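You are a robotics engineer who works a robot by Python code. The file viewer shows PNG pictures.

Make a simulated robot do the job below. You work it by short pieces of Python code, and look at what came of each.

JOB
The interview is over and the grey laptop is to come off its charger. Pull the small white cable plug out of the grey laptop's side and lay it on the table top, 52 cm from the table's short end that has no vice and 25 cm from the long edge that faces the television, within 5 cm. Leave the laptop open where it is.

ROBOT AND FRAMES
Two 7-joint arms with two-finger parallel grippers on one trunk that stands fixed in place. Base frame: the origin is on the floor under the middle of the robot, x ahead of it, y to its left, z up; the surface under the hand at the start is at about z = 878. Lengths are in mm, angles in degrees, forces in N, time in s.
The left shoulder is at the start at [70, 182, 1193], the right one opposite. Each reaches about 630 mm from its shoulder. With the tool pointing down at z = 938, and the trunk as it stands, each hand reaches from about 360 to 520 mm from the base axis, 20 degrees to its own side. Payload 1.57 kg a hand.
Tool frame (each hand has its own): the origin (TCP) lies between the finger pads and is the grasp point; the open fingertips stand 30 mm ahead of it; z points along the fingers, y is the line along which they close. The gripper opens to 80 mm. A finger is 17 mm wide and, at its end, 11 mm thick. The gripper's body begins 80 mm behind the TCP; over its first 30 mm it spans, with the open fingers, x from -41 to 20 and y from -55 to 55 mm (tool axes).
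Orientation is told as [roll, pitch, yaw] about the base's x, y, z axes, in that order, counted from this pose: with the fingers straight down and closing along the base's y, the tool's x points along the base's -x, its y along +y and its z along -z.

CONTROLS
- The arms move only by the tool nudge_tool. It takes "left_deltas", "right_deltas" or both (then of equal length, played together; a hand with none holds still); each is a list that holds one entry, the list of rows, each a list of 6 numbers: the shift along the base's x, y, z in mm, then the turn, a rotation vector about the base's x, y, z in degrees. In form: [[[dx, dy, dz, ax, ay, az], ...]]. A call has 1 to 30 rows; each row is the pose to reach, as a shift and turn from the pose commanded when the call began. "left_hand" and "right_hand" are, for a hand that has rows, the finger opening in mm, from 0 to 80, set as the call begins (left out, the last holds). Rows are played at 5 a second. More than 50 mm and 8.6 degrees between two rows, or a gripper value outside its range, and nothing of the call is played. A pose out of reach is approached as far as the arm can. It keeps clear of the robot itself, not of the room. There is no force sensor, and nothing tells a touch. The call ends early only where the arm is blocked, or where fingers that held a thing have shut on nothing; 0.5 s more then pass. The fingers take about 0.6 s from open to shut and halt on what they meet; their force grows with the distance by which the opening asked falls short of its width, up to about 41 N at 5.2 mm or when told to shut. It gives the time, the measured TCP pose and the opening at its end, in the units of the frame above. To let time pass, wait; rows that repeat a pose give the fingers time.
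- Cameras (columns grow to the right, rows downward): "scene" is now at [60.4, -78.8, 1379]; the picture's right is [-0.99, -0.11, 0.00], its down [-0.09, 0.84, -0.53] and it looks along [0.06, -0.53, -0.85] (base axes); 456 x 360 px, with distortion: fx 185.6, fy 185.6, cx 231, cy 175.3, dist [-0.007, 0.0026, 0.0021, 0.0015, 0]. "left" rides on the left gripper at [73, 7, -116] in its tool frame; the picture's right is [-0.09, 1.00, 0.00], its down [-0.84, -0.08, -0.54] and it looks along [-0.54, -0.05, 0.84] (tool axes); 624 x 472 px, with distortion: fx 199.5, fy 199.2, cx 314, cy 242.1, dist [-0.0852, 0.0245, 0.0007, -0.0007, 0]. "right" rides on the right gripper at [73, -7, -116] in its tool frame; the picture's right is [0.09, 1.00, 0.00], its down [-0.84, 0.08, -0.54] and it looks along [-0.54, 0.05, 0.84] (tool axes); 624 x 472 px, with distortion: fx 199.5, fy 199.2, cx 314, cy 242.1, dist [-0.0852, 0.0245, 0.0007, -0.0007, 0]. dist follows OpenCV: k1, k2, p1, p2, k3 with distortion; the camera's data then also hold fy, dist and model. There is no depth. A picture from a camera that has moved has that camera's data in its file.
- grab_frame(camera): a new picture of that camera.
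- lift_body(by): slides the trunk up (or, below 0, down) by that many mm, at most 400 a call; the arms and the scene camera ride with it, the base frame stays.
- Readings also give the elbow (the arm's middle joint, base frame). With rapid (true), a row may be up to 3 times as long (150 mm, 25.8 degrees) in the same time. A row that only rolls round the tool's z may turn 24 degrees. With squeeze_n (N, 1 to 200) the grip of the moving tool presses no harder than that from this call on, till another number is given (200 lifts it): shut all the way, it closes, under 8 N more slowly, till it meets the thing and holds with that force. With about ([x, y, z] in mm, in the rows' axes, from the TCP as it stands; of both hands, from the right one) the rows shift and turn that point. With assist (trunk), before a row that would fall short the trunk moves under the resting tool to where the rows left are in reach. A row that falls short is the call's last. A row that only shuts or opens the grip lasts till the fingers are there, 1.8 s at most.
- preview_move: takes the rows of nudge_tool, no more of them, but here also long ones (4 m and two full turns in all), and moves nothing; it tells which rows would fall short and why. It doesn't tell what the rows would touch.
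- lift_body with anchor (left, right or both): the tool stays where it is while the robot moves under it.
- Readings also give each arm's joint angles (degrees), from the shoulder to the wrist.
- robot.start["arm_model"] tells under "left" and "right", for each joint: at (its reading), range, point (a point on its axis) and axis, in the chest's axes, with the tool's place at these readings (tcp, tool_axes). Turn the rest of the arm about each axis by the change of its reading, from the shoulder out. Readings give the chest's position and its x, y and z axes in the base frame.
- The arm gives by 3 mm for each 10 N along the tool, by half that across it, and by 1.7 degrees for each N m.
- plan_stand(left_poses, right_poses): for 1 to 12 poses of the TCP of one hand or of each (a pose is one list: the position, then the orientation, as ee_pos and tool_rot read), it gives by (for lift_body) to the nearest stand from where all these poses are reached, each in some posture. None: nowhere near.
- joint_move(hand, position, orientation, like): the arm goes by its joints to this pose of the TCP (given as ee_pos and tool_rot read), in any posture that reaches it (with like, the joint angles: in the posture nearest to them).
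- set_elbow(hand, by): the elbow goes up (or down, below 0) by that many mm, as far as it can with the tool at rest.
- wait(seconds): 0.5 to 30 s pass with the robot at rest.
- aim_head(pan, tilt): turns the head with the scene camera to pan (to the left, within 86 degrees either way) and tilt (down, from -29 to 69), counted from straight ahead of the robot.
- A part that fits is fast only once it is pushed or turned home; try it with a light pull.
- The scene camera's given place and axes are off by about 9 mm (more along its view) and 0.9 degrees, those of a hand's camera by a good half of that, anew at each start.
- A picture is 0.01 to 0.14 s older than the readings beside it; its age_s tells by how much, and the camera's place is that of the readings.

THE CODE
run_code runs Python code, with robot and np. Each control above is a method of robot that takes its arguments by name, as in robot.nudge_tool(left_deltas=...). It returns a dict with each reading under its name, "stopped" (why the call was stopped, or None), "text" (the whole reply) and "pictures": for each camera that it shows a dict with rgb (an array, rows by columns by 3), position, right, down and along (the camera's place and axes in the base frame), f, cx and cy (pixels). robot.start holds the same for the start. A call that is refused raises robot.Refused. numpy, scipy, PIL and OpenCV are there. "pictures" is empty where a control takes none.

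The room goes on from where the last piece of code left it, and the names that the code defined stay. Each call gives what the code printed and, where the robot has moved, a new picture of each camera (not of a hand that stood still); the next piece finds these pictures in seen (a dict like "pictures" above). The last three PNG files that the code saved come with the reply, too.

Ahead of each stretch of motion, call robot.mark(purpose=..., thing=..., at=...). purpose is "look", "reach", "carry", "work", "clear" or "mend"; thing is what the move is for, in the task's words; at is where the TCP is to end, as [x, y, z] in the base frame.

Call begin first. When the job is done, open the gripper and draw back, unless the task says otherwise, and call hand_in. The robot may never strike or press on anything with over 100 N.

Request:
begin()

```text
The code runs in /workdir/runs/start0.
time: 0.0
left_ee_pos: [326.0, -42.5, 1148.7]
left_tool_rot: [0.0, 0.1, 0.0]
left_grip_width: 80.0
left_joint angles: [128.8, -4.8, -98.5, 65.9, 129.9, -95.8, 69.9]
left_elbow: [241.0, 141.6, 1322.9]
right_ee_pos: [76.3, -466.8, 1068.5]
right_tool_rot: [0.0, 0.1, 0.0]
right_grip_width: 80.1
right_joint angles: [126.2, 31.0, 72.4, 103.4, 60.9, 80.6, 43.1]
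right_elbow: [208.7, -314.3, 1301.9]
trunk travel left (down, up): [-830.0, 110.0]
chest position: [2.2, -2.1, 1193.6]
chest axes: [[1.0, -0.0002, -0.0017], [0.0002, 1.0, 0.0023], [0.0017, -0.0023, 1.0]]
head pan, tilt: [-83.9, 57.6]
at 0 s; pictures: scene, right, left
```

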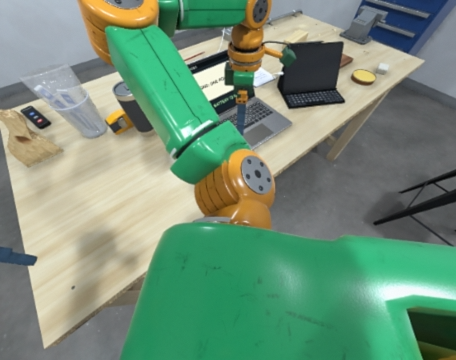

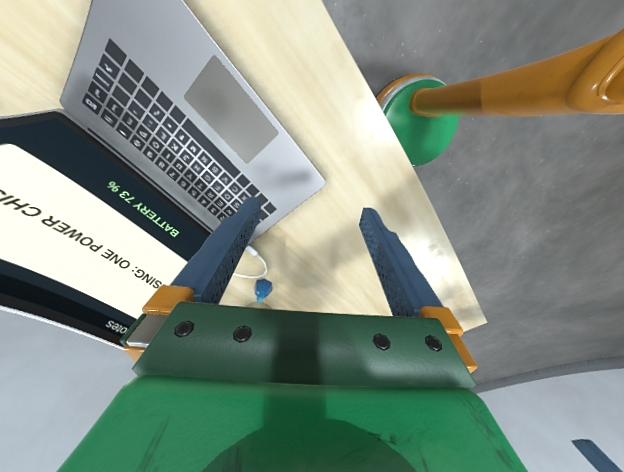

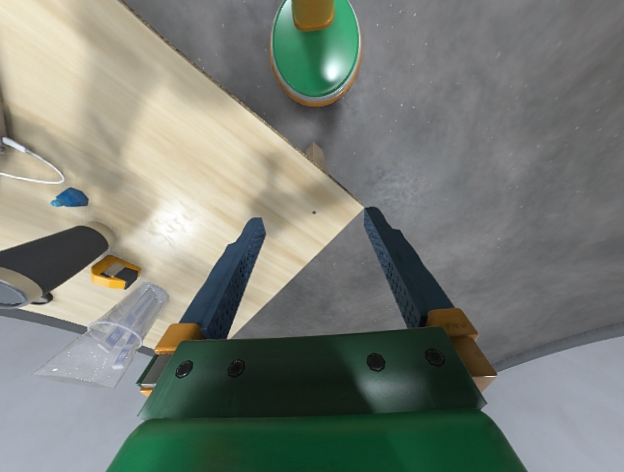

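```python
from PIL import Image
import cv2
print(robot.start.keys())
P=robot.start['pictures']
for k,p in P.items():
    print(k,{a:(b if a!='rgb' else b.shape) for a,b in p.items()})
    Image.fromarray(p['rgb']).resize((p['rgb'].shape[1]*3,p['rgb'].shape[0]*3),Image.LANCZOS).save(f's_{k}.png')
print(robot.start['arm_model'])
print(robot.start['text'])
```

```text
dict_keys(['stopped', 'text', 'time', 'left_ee_pos', 'left_tool_rot', 'left_grip_width', 'left_joint angles', 'left_elbow', 'right_ee_pos', 'right_tool_rot', 'right_grip_width', 'right_joint angles', 'right_elbow', 'trunk travel left (down, up)', 'chest position', 'chest axes', 'head pan, tilt', 'pictures', 'arm_model'])
scene {'position': array([  60.4,  -78.8, 1379. ]), 'right': array([-0.9943, -0.1065,  0.0014]), 'down': array([-0.0909,  0.8411, -0.5332]), 'along': array([ 0.0556, -0.5303, -0.846 ]), 'f': 185.6, 'cx': 231.0, 'cy': 175.3, 'fy': 185.6, 'dist': array([-0.007 ,  0.0026,  0.0021,  0.0015,  0.    ]), 'model': 'radial', 'age_s': 0.133, 'rgb': (360, 456, 3)}
right {'position': array([   4.2, -474.1, 1184.1]), 'right': array([-9.340e-02,  9.956e-01,  5.000e-04]), 'down': array([0.8377, 0.0783, 0.5406]), 'along': array([ 0.5382,  0.0508, -0.8412]), 'f': 199.5, 'cx': 314.0, 'cy': 242.1, 'fy': 199.2, 'dist': array([-0.0852,  0.0245,  0.0007, -0.0007,  0.    ]), 'model': 'radial', 'age_s': 0.14, 'rgb': (472, 624, 3)}
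left {'position': array([ 254. ,  -35.4, 1266.6]), 'right': array([0.0914, 0.9958, 0.0012]), 'down': array([ 0.8381, -0.0775,  0.5399]), 'along': array([ 0.5378, -0.0483, -0.8417]), 'f': 199.5, 'cx': 314.0, 'cy': 242.1, 'fy': 199.2, 'dist': array([-0.0852,  0.0245,  0.0007, -0.0007,  0.    ]), 'model': 'radial', 'age_s': 0.115, 'rgb': (472, 624, 3)}
{'left': {'at': [128.78, -4.8, -98.46, 65.88, 129.86, -95.83, 69.86], 'range': [[-66.0, 170.0], [-23.0, 147.0], [-147.0, 147.0], [2.0, 144.0], [-164.0, 164.0], [-115.0, 115.0], [-172.0, 172.0]], 'point': [[68.0, 132.5, -0.4], [68.0, 184.7, -0.5], [118.9, 179.4, 40.5], [238.1, 144.7, 132.5], [275.8, 91.8, 153.6], [322.7, -36.2, 168.1], [322.8, -36.4, 113.1]], 'axis': [[0.0, -1.0, 0.0023], [-0.6276, 0.0018, 0.7785], [-0.7758, 0.0823, -0.6256], [0.6304, 0.1448, -0.7627], [-0.3424, 0.9336, -0.1057], [-0.9388, -0.3444, -0.001], [-0.0023, 0.0036, 1.0]], 'slides': [False, False, False, False, False, False, False], 'tcp': [323.2, -36.9, -41.9], 'tool_axes': [[-1.0, -0.0001, -0.0023], [0.0, 1.0, -0.0036], [0.0023, -0.0036, -1.0]]}, 'right': {'at': [126.24, 31.02, 72.4, 103.42, 60.86, 80.57, 43.12], 'range': [[-66.0, 170.0], [-23.0, 147.0], [-147.0, 147.0], [2.0, 144.0], [-164.0, 164.0], [-115.0, 115.0], [-172.0, 172.0]], 'point': [[68.0, -127.1, 0.2], [68.0, -179.3, 0.3], [113.3, -213.0, 33.7], [205.9, -309.9, 110.5], [171.6, -368.9, 110.8], [72.9, -461.5, 88.5], [73.1, -461.7, 33.5]], 'axis': [[0.0, -1.0, 0.0023], [0.5925, -0.0018, -0.8056], [0.6904, -0.5142, 0.5089], [0.4393, -0.261, -0.8596], [-0.7194, -0.6753, -0.1626], [0.6839, -0.7296, 0.0045], [0.0021, -0.0042, -1.0]], 'slides': [False, False, False, False, False, False, False], 'tcp': [73.4, -462.4, -121.5], 'tool_axes': [[-1.0, -0.0004, -0.0021], [-0.0004, 1.0, -0.0042], [0.0021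, -0.0042, -1.0]]}}
time: 0.0
left_ee_pos: [326.0, -42.5, 1148.7]
left_tool_rot: [0.0, 0.1, 0.0]
left_grip_width: 80.0
left_joint angles: [128.8, -4.8, -98.5, 65.9, 129.9, -95.8, 69.9]
left_elbow: [241.0, 141.6, 1322.9]
right_ee_pos: [76.3, -466.8, 1068.5]
right_tool_rot: [0.0, 0.1, 0.0]
right_grip_width: 80.1
right_joint angles: [126.2, 31.0, 72.4, 103.4, 60.9, 80.6, 43.1]
right_elbow: [208.7, -314.3, 1301.9]
trunk travel left (down, up): [-830.0, 110.0]
chest position: [2.2, -2.1, 1193.6]
chest axes: [[1.0, -0.0002, -0.0017], [0.0002, 1.0, 0.0023], [0.0017, -0.0023, 1.0]]
head pan, tilt: [-83.9, 57.6]
at 0 s; pictures: s_scene.png, s_right.png, s_left.png
```

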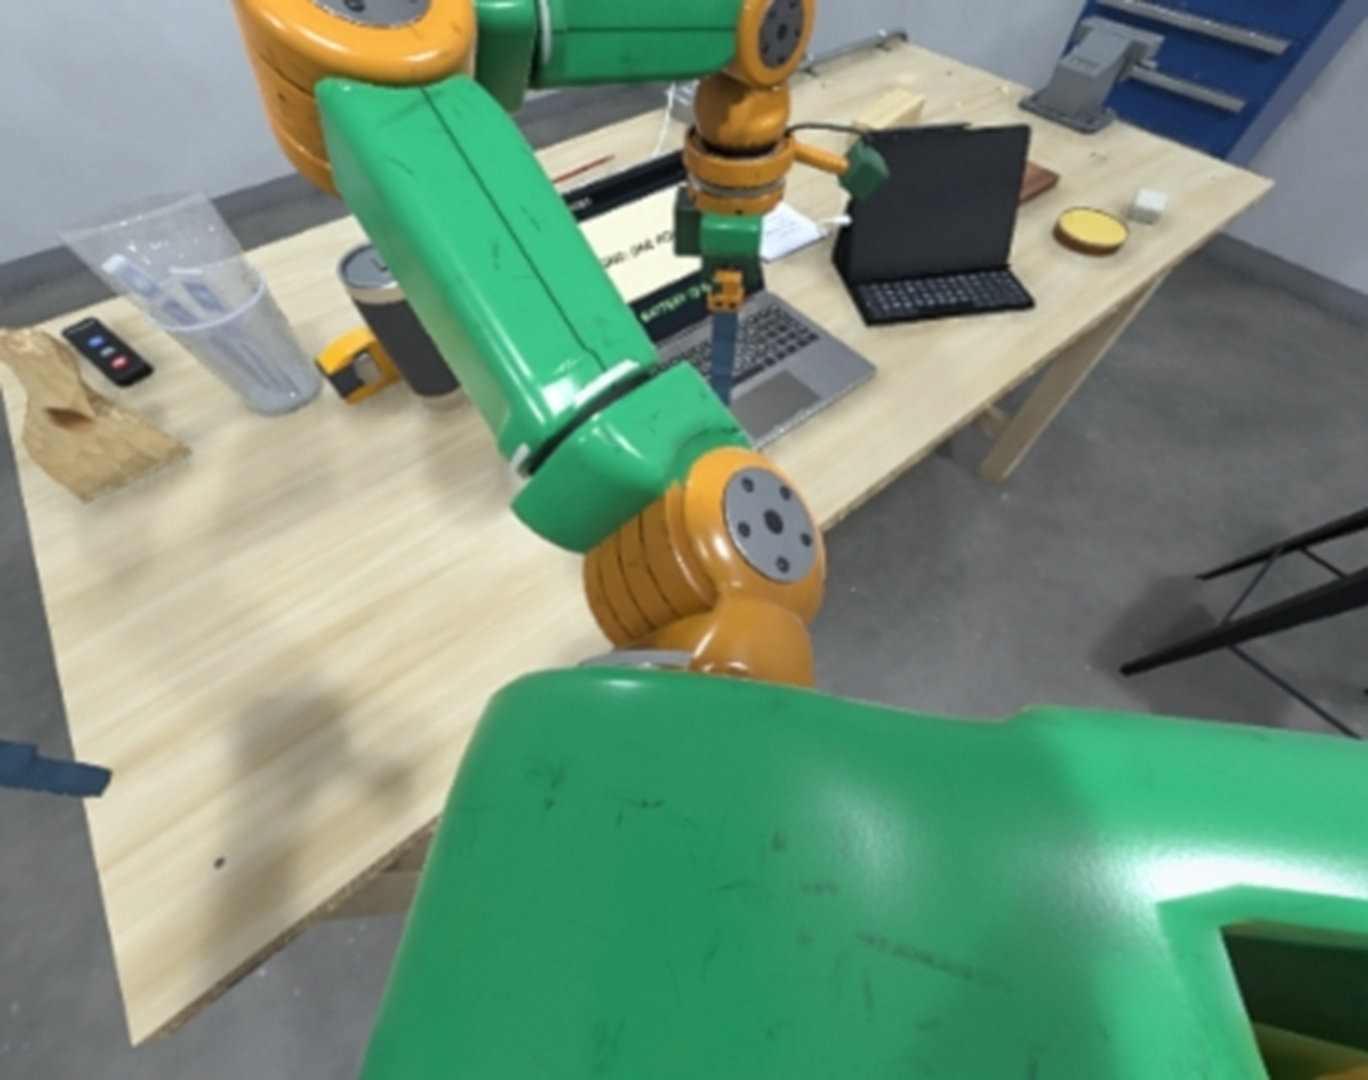

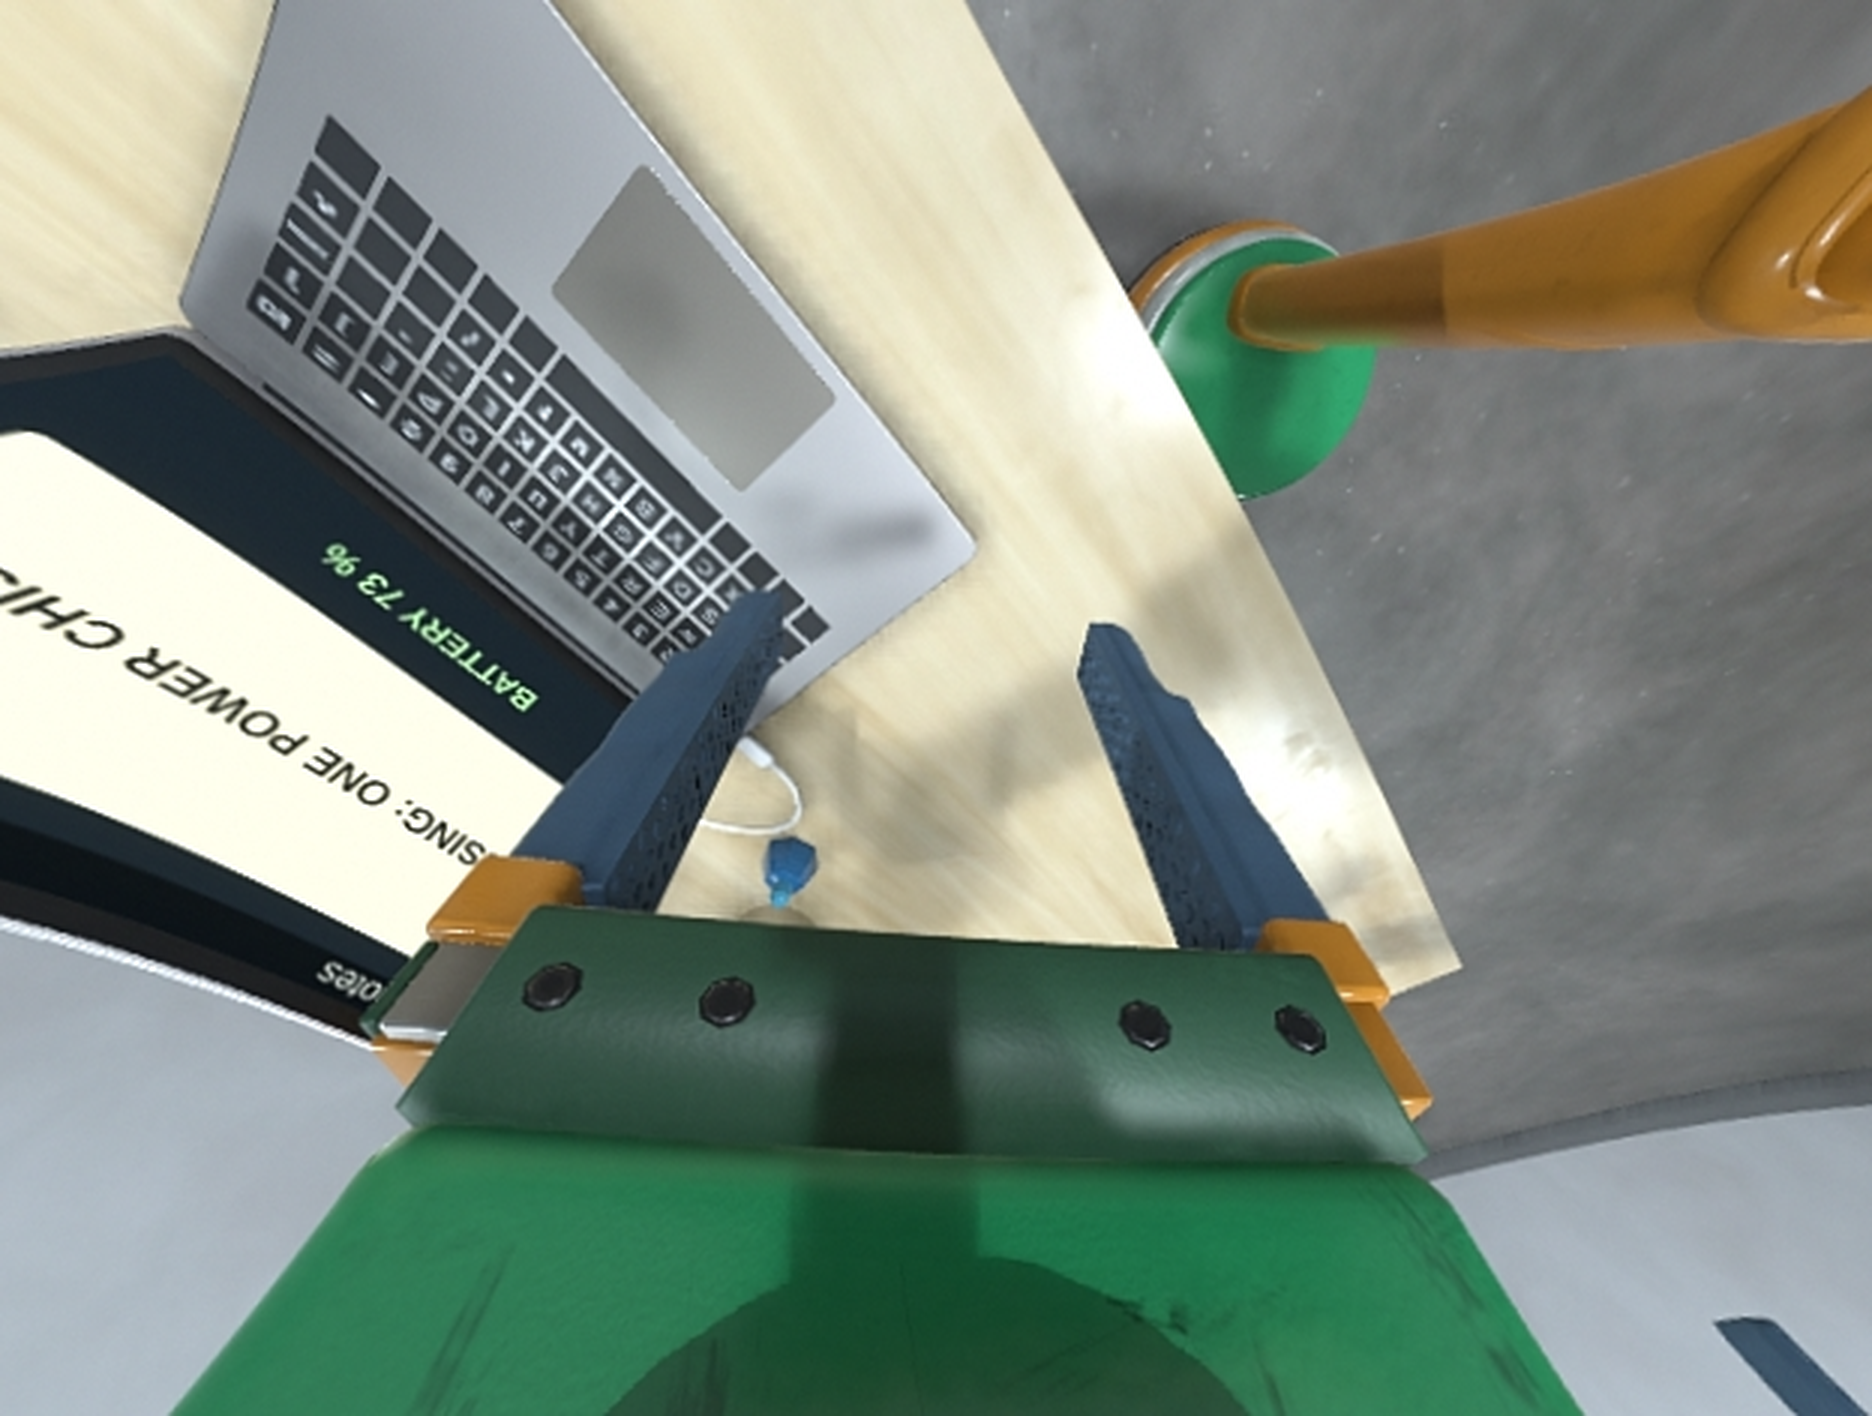

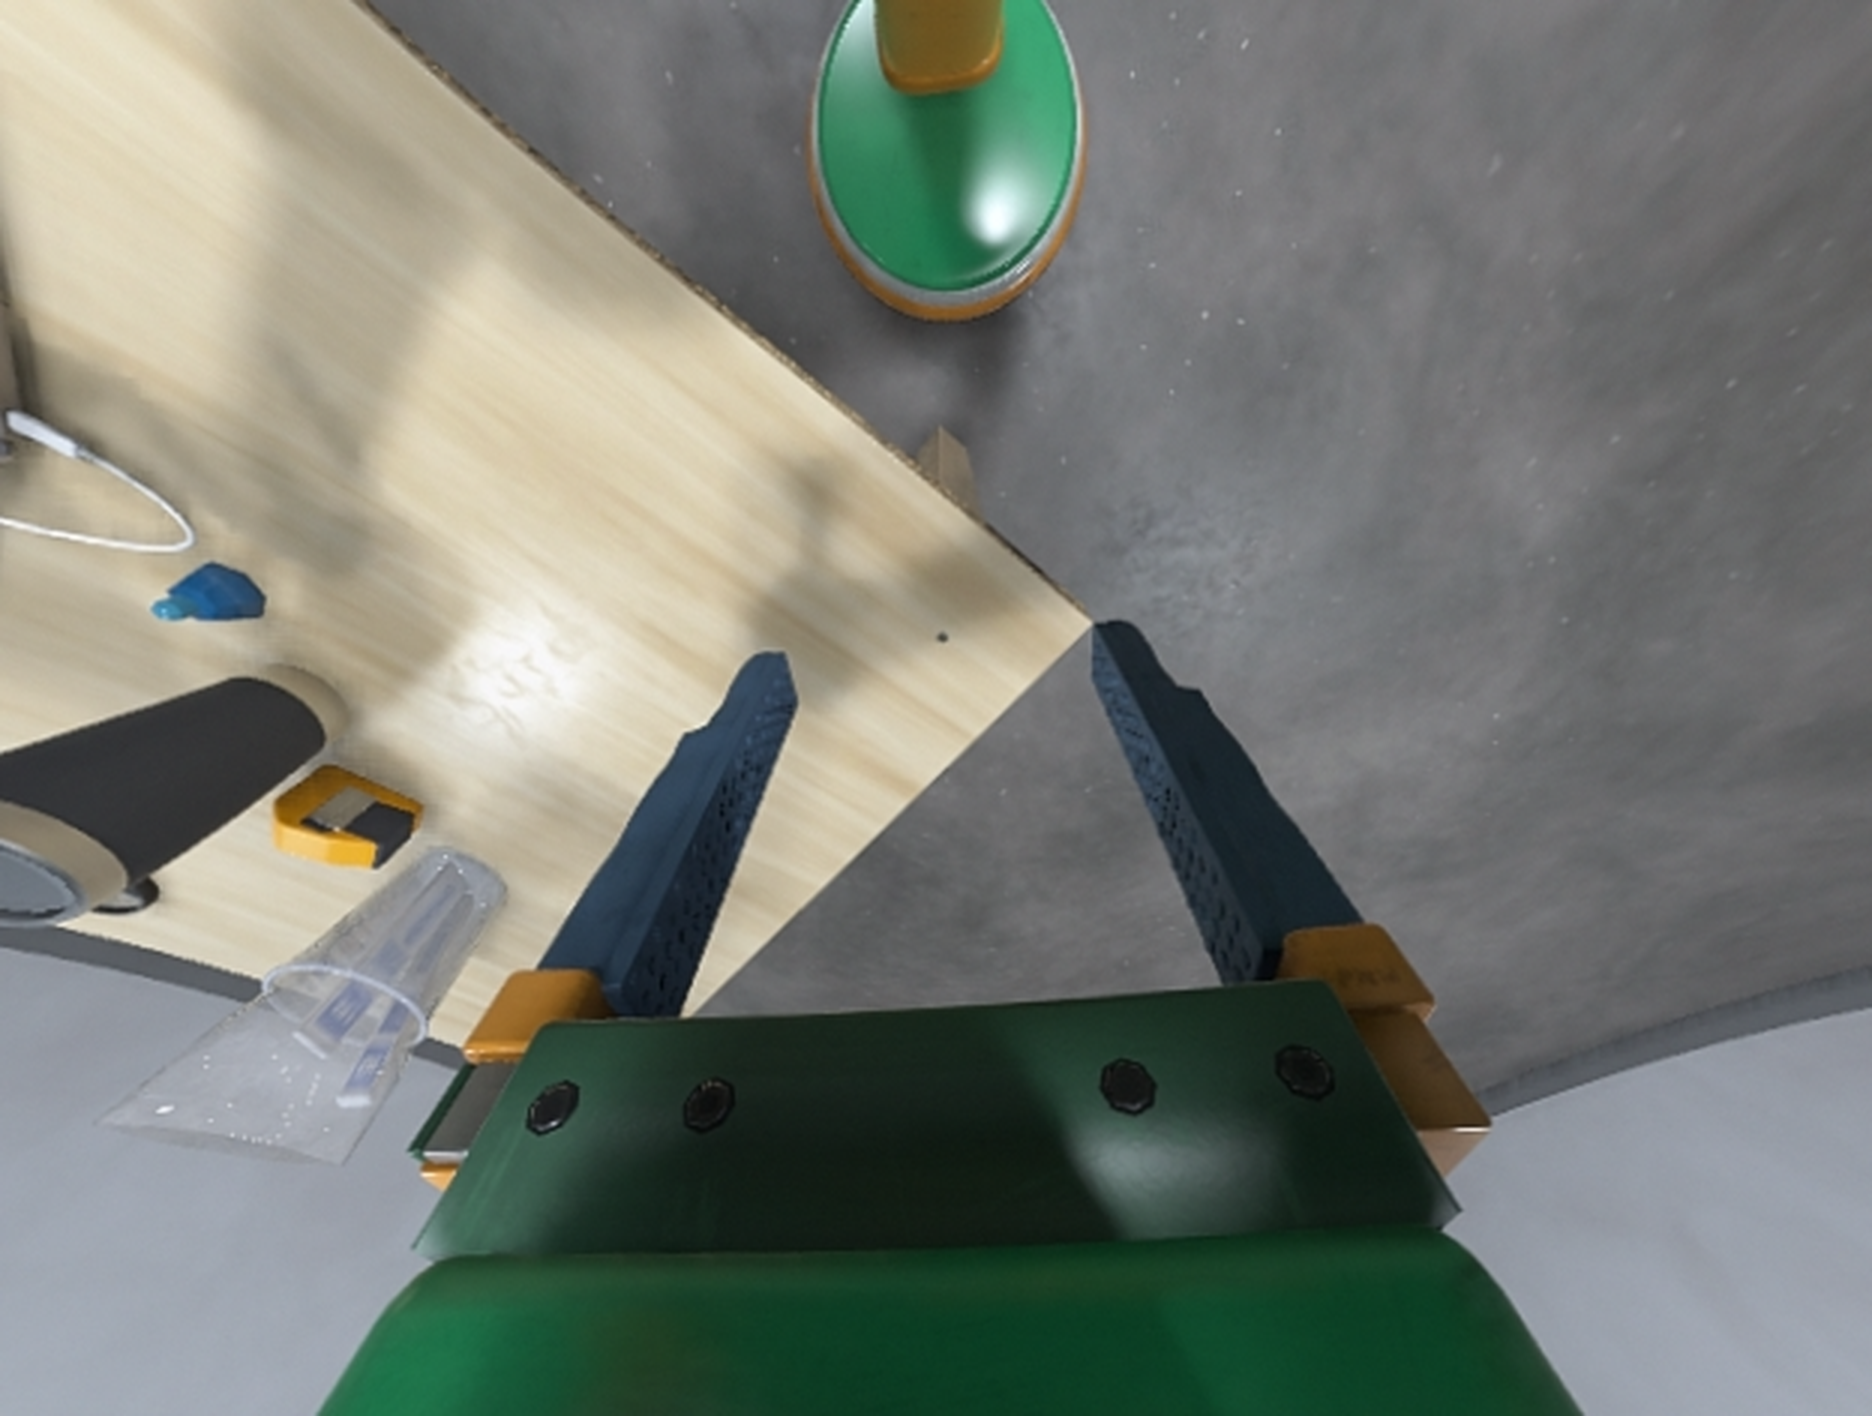

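```python
def K(p): return np.array([[p['f'],0,p['cx']],[0,p.get('fy',p['f']),p['cy']],[0,0,1.]])
def Rm(p): return np.array([p['right'],p['down'],p['along']],float)
def ray(p,u,v):
    q=cv2.undistortPointsIter(np.array([[[u,v]]],float),K(p),np.array(p['dist'],float),None,None,(3,100,1e-9))[0,0]
    d=Rm(p).T@np.array([q[0],q[1],1.]); return d/np.linalg.norm(d)
def onz(p,u,v,z=878):
    d=ray(p,u,v); o=np.array(p['position'],float); return o+d*(z-o[2])/d[2]
def proj(p,X):
    X=np.atleast_2d(np.array(X,float)); c=(X-np.array(p['position']))@Rm(p).T
    q,_=cv2.projectPoints(c,np.zeros(3),np.zeros(3),K(p),np.array(p['dist'],float)); return q[:,0]
def tri(obs):
    A=np.zeros((3,3));b=np.zeros(3)
    for p,u,v in obs:
        d=ray(p,u,v);M=np.eye(3)-np.outer(d,d);A+=M;b+=M@np.array(p['position'])
    X=np.linalg.solve(A,b)
    return X,[np.linalg.norm(np.cross(X-p['position'],ray(p,u,v))) for p,u,v in obs]
def crop(p,u0,v0,u1,v1,s,name):
    Image.fromarray(p['rgb']).crop((u0,v0,u1,v1)).resize(((u1-u0)*s,(v1-v0)*s),Image.BICUBIC).save(name)
def ortho(p,x0,x1,y0,y1,z=878,res=1.0):
    # picture: up = +x, left = +y
    xs=np.arange(x1,x0,-res); ys=np.arange(y1,y0,-res)
    X,Y=np.meshgrid(xs,ys,indexing='ij')
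    W=np.stack([X,Y,np.full_like(X,z)],-1).reshape(-1,3)
    c=(W-p['position'])@Rm(p).T
    uv=proj(p,W); bad=(c[:,2]<=1)|(np.hypot(c[:,0],c[:,1])/np.maximum(c[:,2],1e-3)>2.6)
    uv[bad]=-10
    uv=uv.reshape(len(xs),len(ys),2).astype(np.float32)
    return cv2.remap(p['rgb'],uv[...,0],uv[...,1],cv2.INTER_CUBIC)
np.set_printoptions(precision=1,suppress=True)
S0,R0,L0=P['scene'],P['right'],P['left']
c3=lambda u,v:((u+.5)/3-.5,(v+.5)/3-.5)
print('corner',onz(S0,*c3(134,1046)),onz(R0,*c3(1462,967)),onz(L0,*c3(1093,625)))
print(tri([(S0,*c3(134,1046)),(R0,*c3(1462,967)),(L0,*c3(1093,625))]))
print('far corners',onz(S0,*c3(1273,181)),onz(S0,*c3(905,42)))
print('edge long R',onz(R0,*c3(968,0)),onz(R0,*c3(1240,497)))
print('edge long L',onz(L0,*c3(357,0)),onz(L0,*c3(800,380)))
print('edge short L',onz(L0,*c3(692,1012)),onz(L0,*c3(900,815)))
print('edge short S',onz(S0,*c3(0,385)),onz(S0,*c3(70,730)))
print('far long S',onz(S0,*c3(120,297)),onz(S0,*c3(600,130)),'L',onz(L0,*c3(70,932)),onz(L0,*c3(260,980)))
print('plug tail',tri([(R0,*c3(770,763)),(L0,*c3(75,450))]))
print('blue',tri([(R0,*c3(780,902)),(L0,*c3(158,610))]))
for n,p in (('S',S0),('R',R0),('L',L0)):
    Image.fromarray(ortho(p,-200,800,-1000,100)).save(f'o_{n}.png')
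```

```text
corner [424.6  55.6 878. ] [410.6  31.  878. ] [427.   54.8 878. ]
(array([434.8,  59.5, 861.2]), [np.float64(1.6175417642833907), np.float64(1.3010171617417754), np.float64(0.8481885707065604)])
far corners [ -846.3 -1226.2   878. ] [ -261.9 -1819.9   878. ]
edge long R [-108.2 -475.3  878. ] [  49.4 -320.3  878. ]
edge long L [  93.9 -281.8  878. ] [ 257.9 -117.8  878. ]
edge short L [ 866.8 -383.5  878. ] [ 587.6 -102.4  878. ]
edge short S [1002.5 -513.8  878. ] [ 611.7 -128.6  878. ]
far long S [ 968.5 -699.   878. ] [  375. -1287.   878.] L [  673.1 -1002.6   878. ] [ 778.  -884.4  878. ]
plug tail (array([ 244.8, -566.9,  876.9]), [np.float64(6.074910624789468), np.float64(6.074910624789502)])
blue (array([ 335.5, -557.5,  912.5]), [np.float64(5.428270650994421), np.float64(5.428270650994339)])
at 0 s; pictures: o_S.png, o_R.png, o_L.png
```

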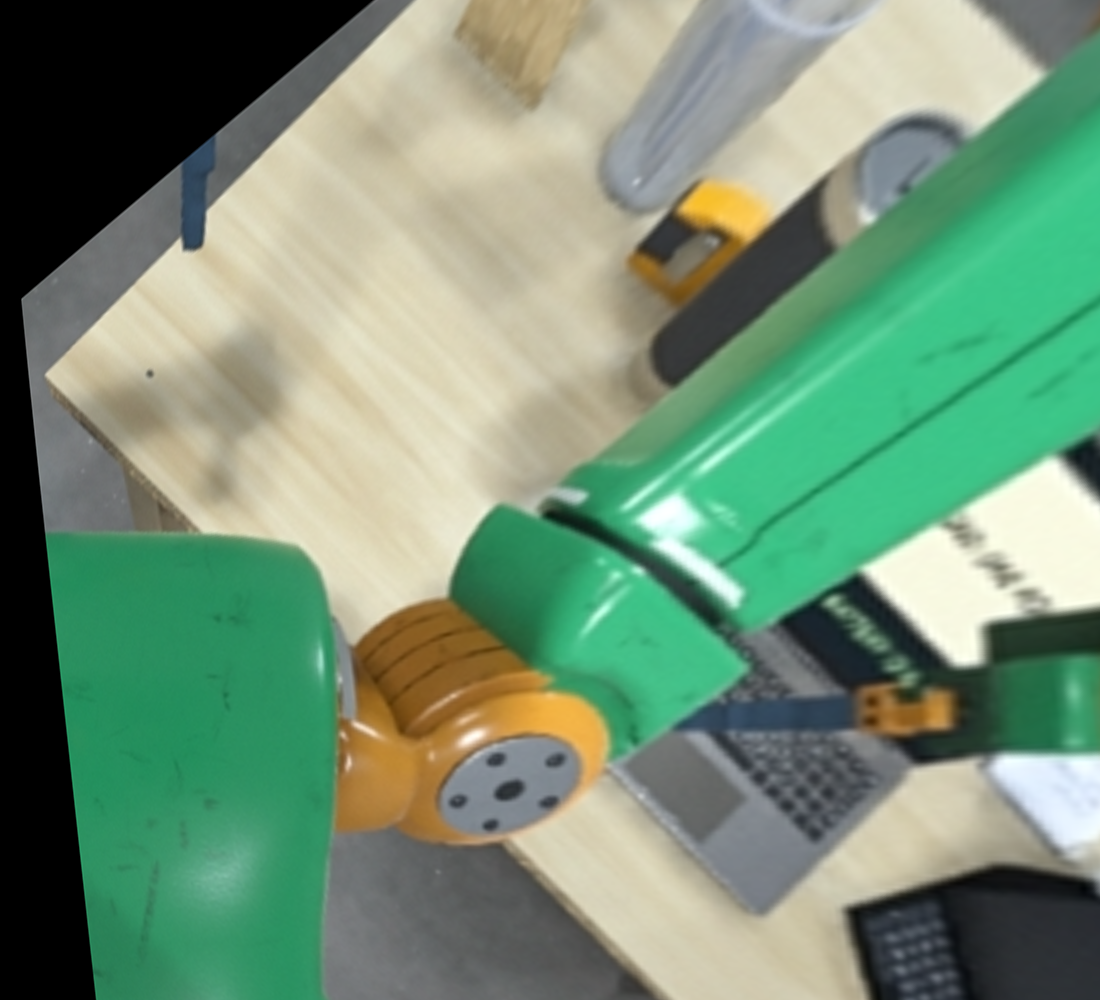

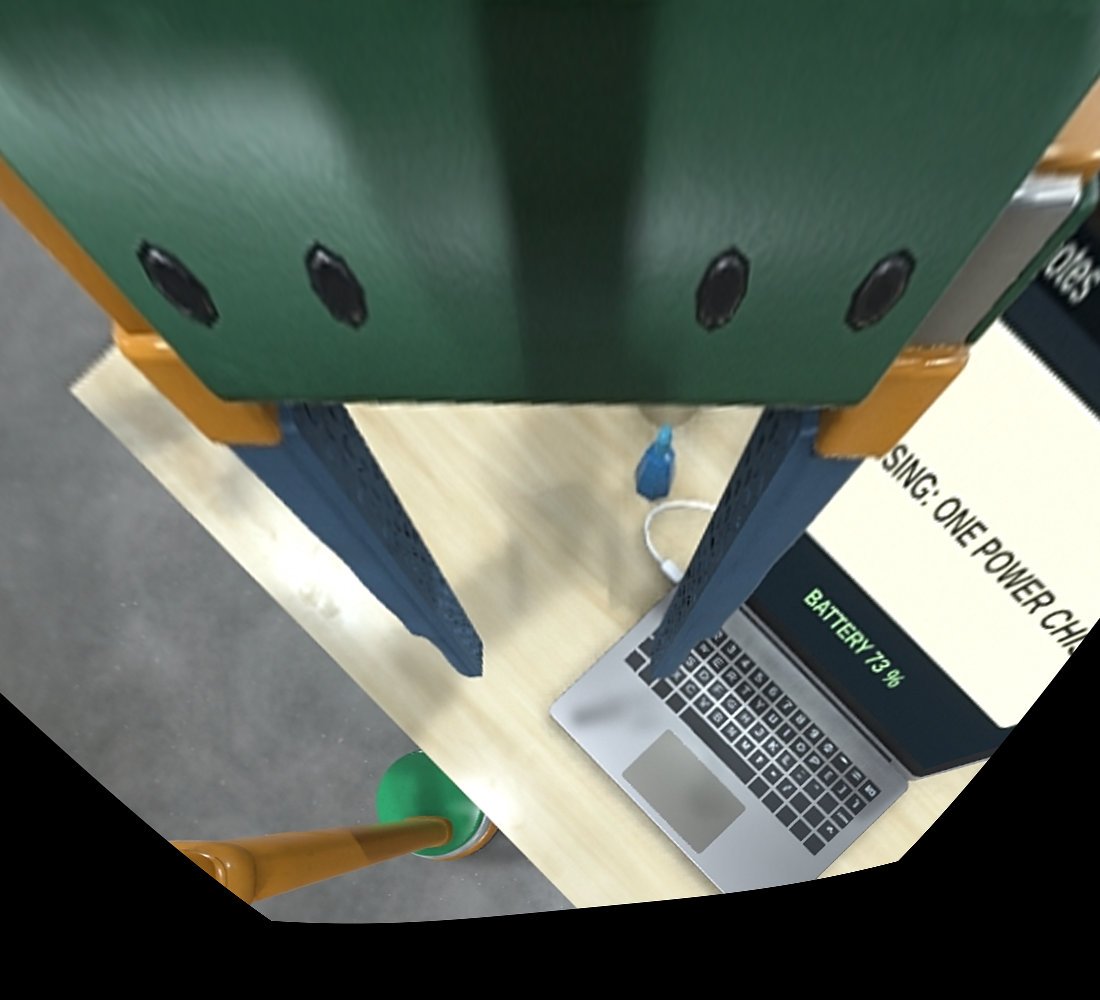

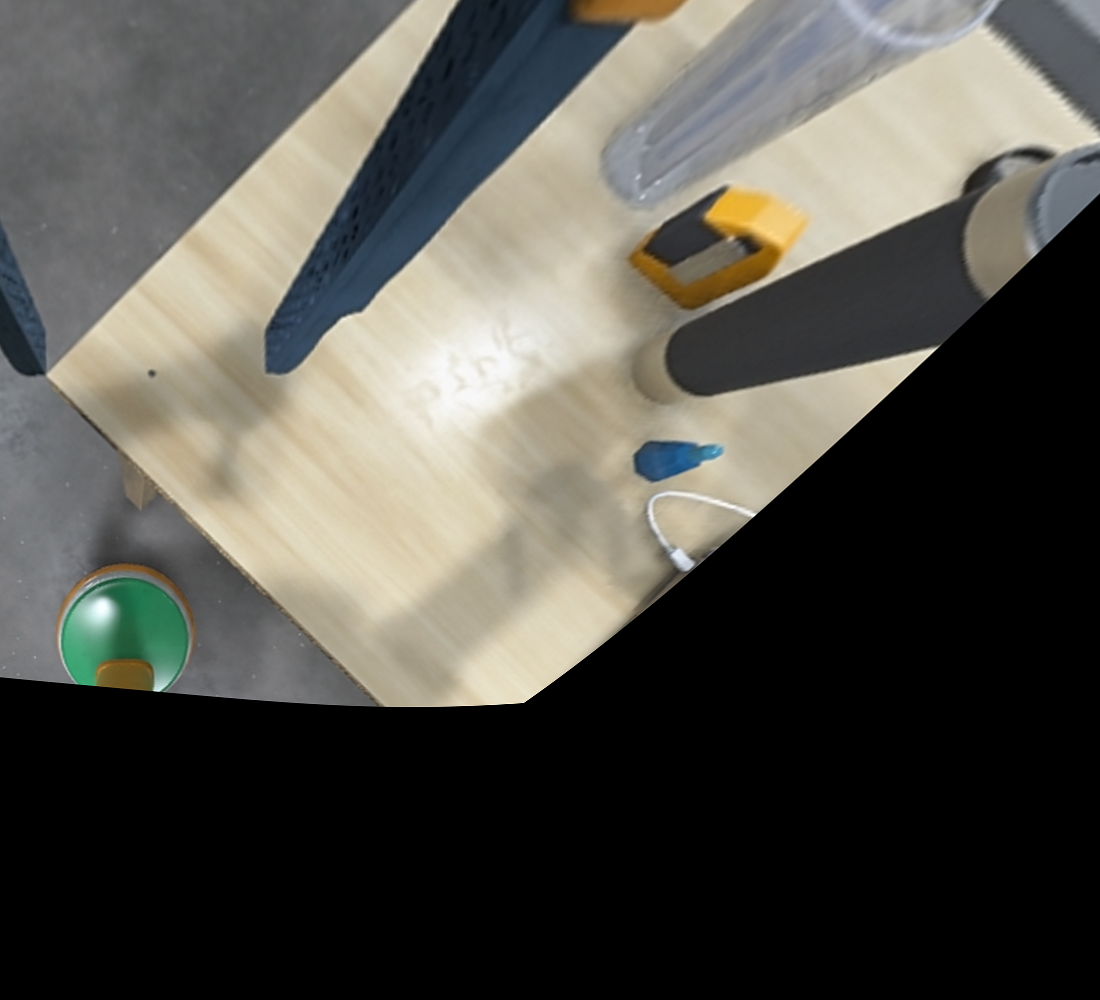

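```python
robot.mark(purpose="look",thing="television",at=robot.start['right_ee_pos'])
r=robot.aim_head(pan=-86,tilt=15)
print(r['text'])
S1=robot.grab_frame(camera='scene')['pictures']['scene']
crop(S1,0,0,456,360,3,'a.png')
```

```text
time: 1.5
left_ee_pos: [326.3, -43.0, 1148.7]
left_tool_rot: [0.0, 0.1, 0.0]
left_grip_width: 80.0
left_joint angles: [128.7, -5.1, -98.5, 65.4, 129.9, -96.0, 69.7]
left_elbow: [241.0, 139.0, 1325.8]
right_ee_pos: [76.5, -467.1, 1068.2]
right_tool_rot: [0.1, 0.1, 0.0]
right_grip_width: 80.1
right_joint angles: [126.2, 31.1, 72.5, 103.3, 60.9, 80.6, 43.2]
right_elbow: [208.7, -314.3, 1301.9]
trunk travel left (down, up): [-830.0, 110.0]
chest position: [2.2, -2.2, 1193.6]
chest axes: [[1.0, 0.0, -0.0017], [0.0, 1.0, 0.0023], [0.0017, -0.0023, 1.0]]
head pan, tilt: [-86.0, 15.0]
at 2 s; pictures: scene, a.png
```

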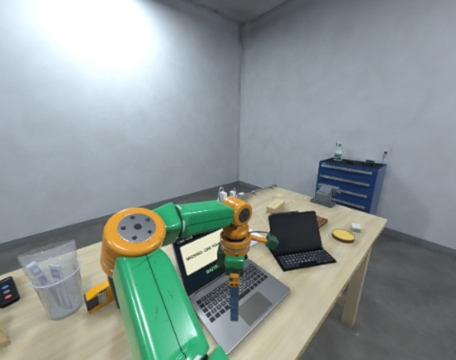

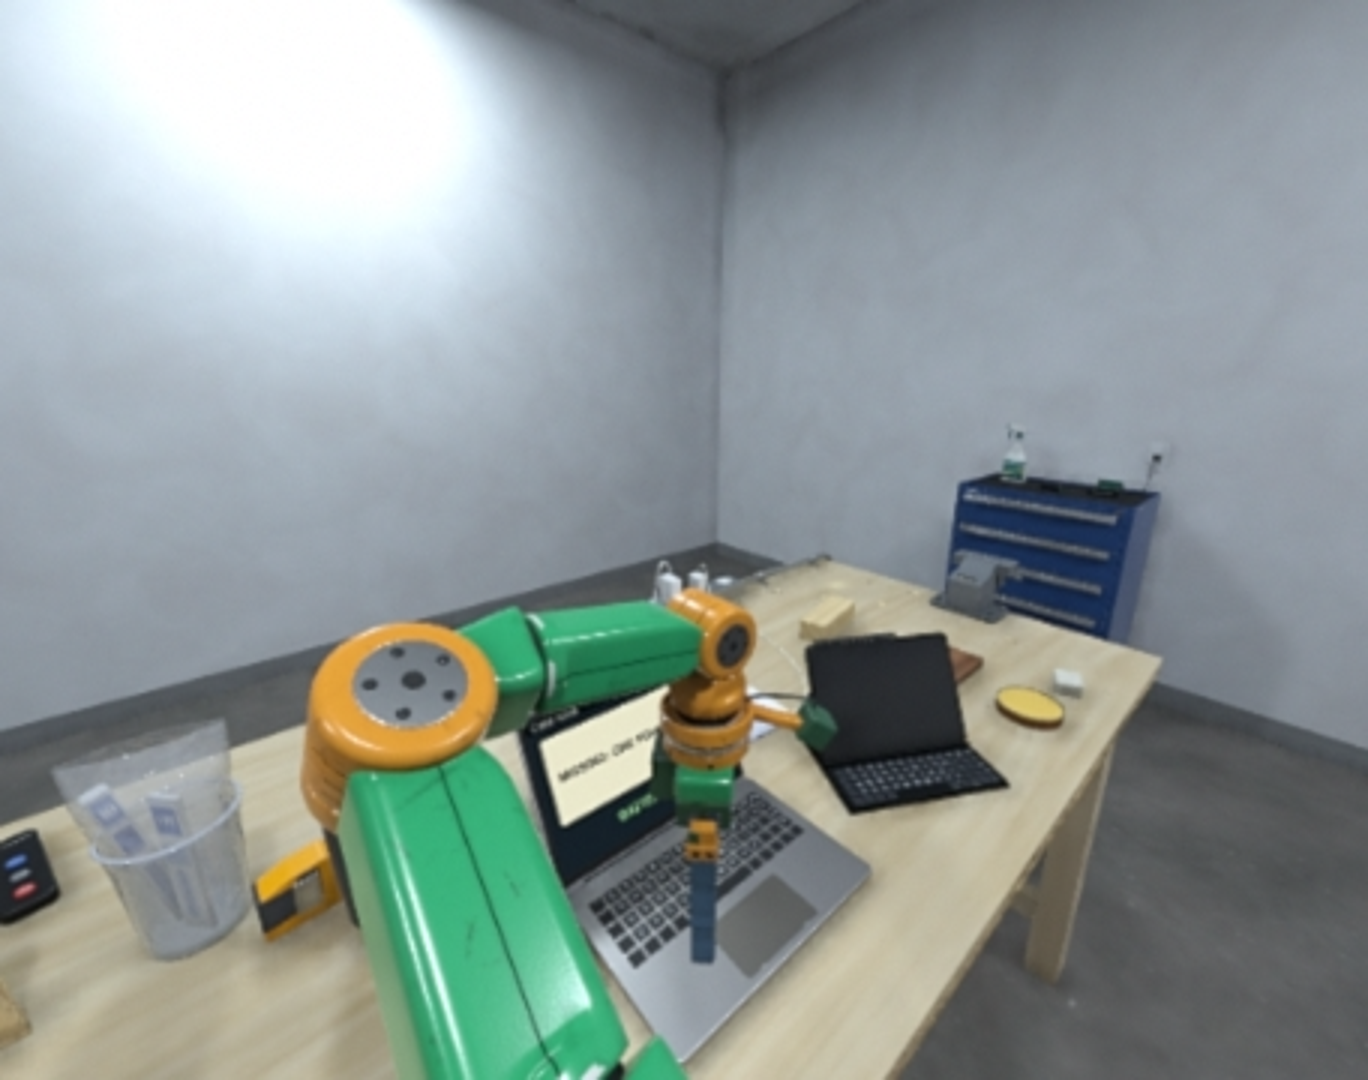

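```python
r=robot.aim_head(pan=0,tilt=10)
S2=robot.grab_frame(camera='scene')['pictures']['scene']
r=robot.aim_head(pan=86,tilt=10)
S3=robot.grab_frame(camera='scene')['pictures']['scene']
crop(S2,0,0,456,360,2,'a.png');crop(S3,0,0,456,360,3,'b.png')
```

```text
at 6 s; pictures: scene, a.png, b.png
```

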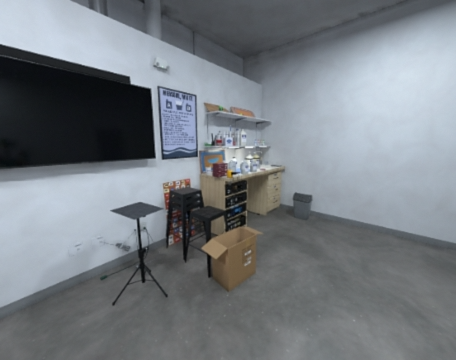

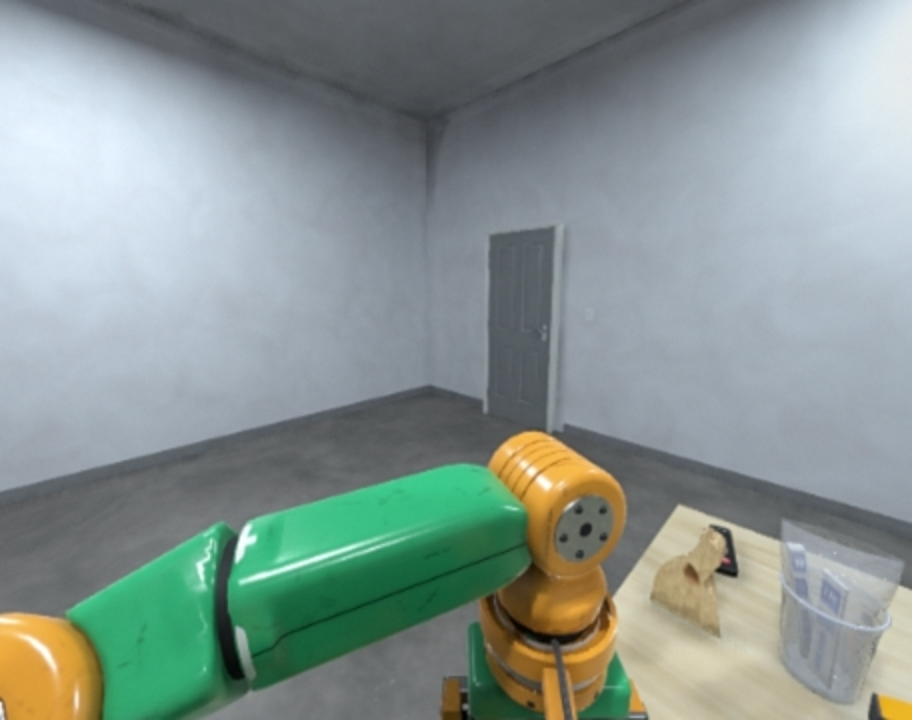

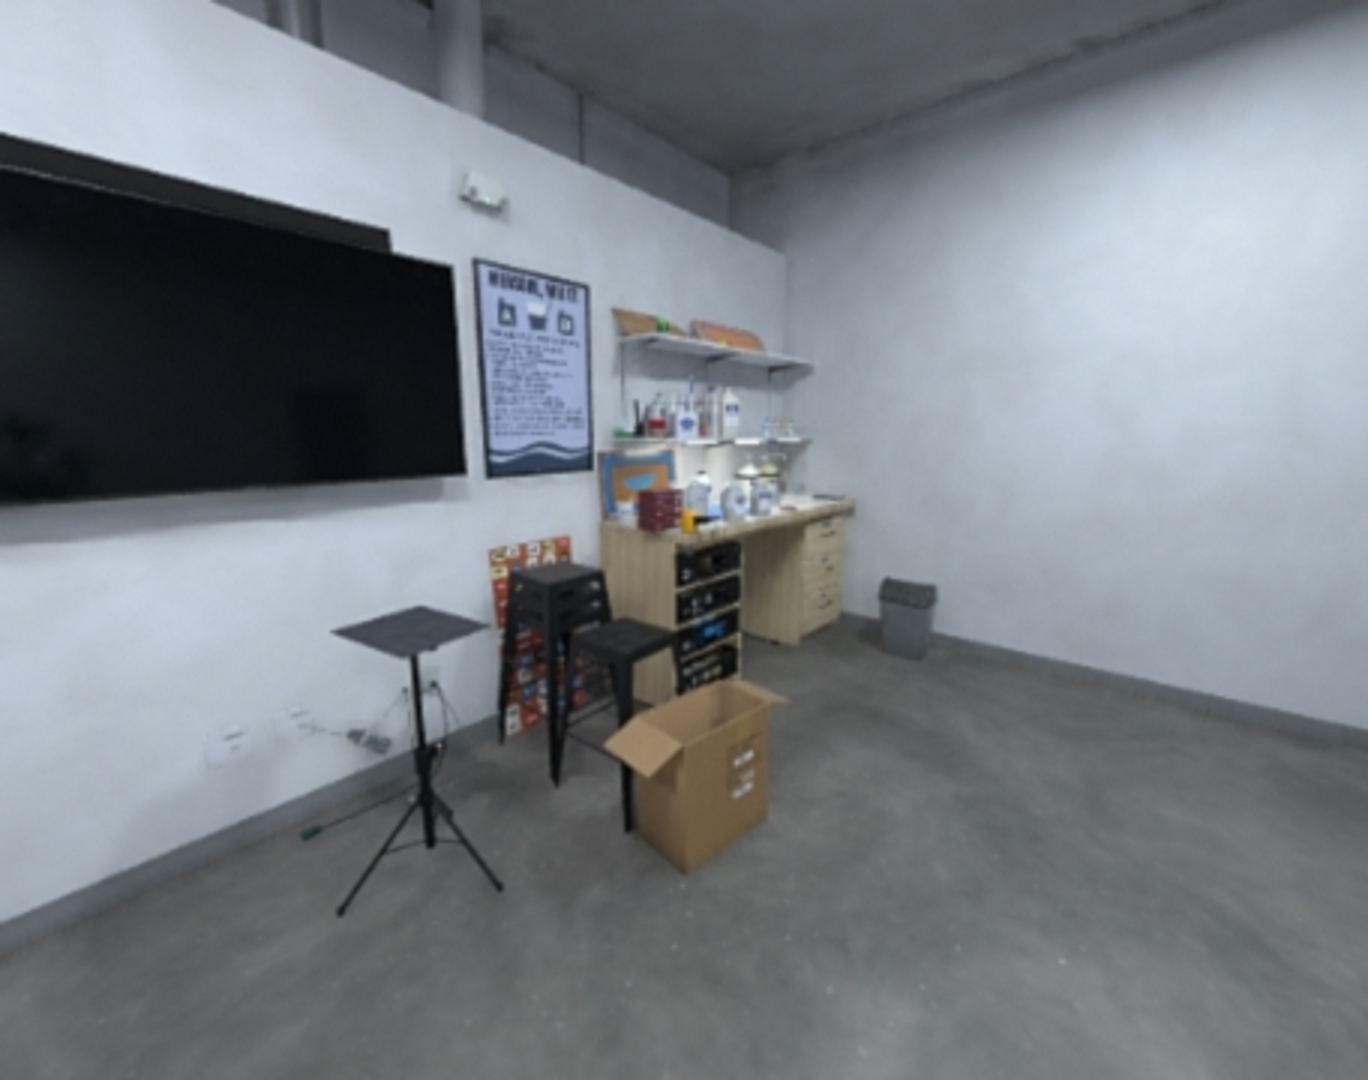

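```python
robot.mark(purpose="look",thing="white cable plug and table top",at=robot.start['right_ee_pos'])
r=robot.aim_head(pan=-55,tilt=48)
S4=robot.grab_frame(camera='scene')['pictures']['scene']
R1=robot.grab_frame(camera='right')['pictures']['right']
L1=robot.grab_frame(camera='left')['pictures']['left']
crop(S4,0,0,456,360,3,'a.png')
crop(S1,160,210,310,360,8,'b.png')
crop(R1,200,160,340,310,8,'c.png')
print(r['text'])
```

```text
time: 8.1
left_ee_pos: [326.2, -42.4, 1148.7]
left_tool_rot: [0.0, 0.1, 0.0]
left_grip_width: 80.0
left_joint angles: [128.7, -4.9, -98.5, 65.7, 129.9, -96.0, 69.8]
left_elbow: [241.0, 139.0, 1325.8]
right_ee_pos: [76.4, -467.1, 1068.2]
right_tool_rot: [0.1, 0.1, 0.0]
right_grip_width: 80.1
right_joint angles: [126.2, 31.1, 72.5, 103.3, 60.8, 80.6, 43.2]
right_elbow: [208.7, -314.3, 1301.9]
trunk travel left (down, up): [-830.0, 110.0]
chest position: [2.3, -2.1, 1193.6]
chest axes: [[1.0, 0.0, -0.0017], [0.0, 1.0, 0.0023], [0.0017, -0.0023, 1.0]]
head pan, tilt: [-54.9, 48.1]
at 8 s; pictures: scene, a.png, b.png, c.png
```

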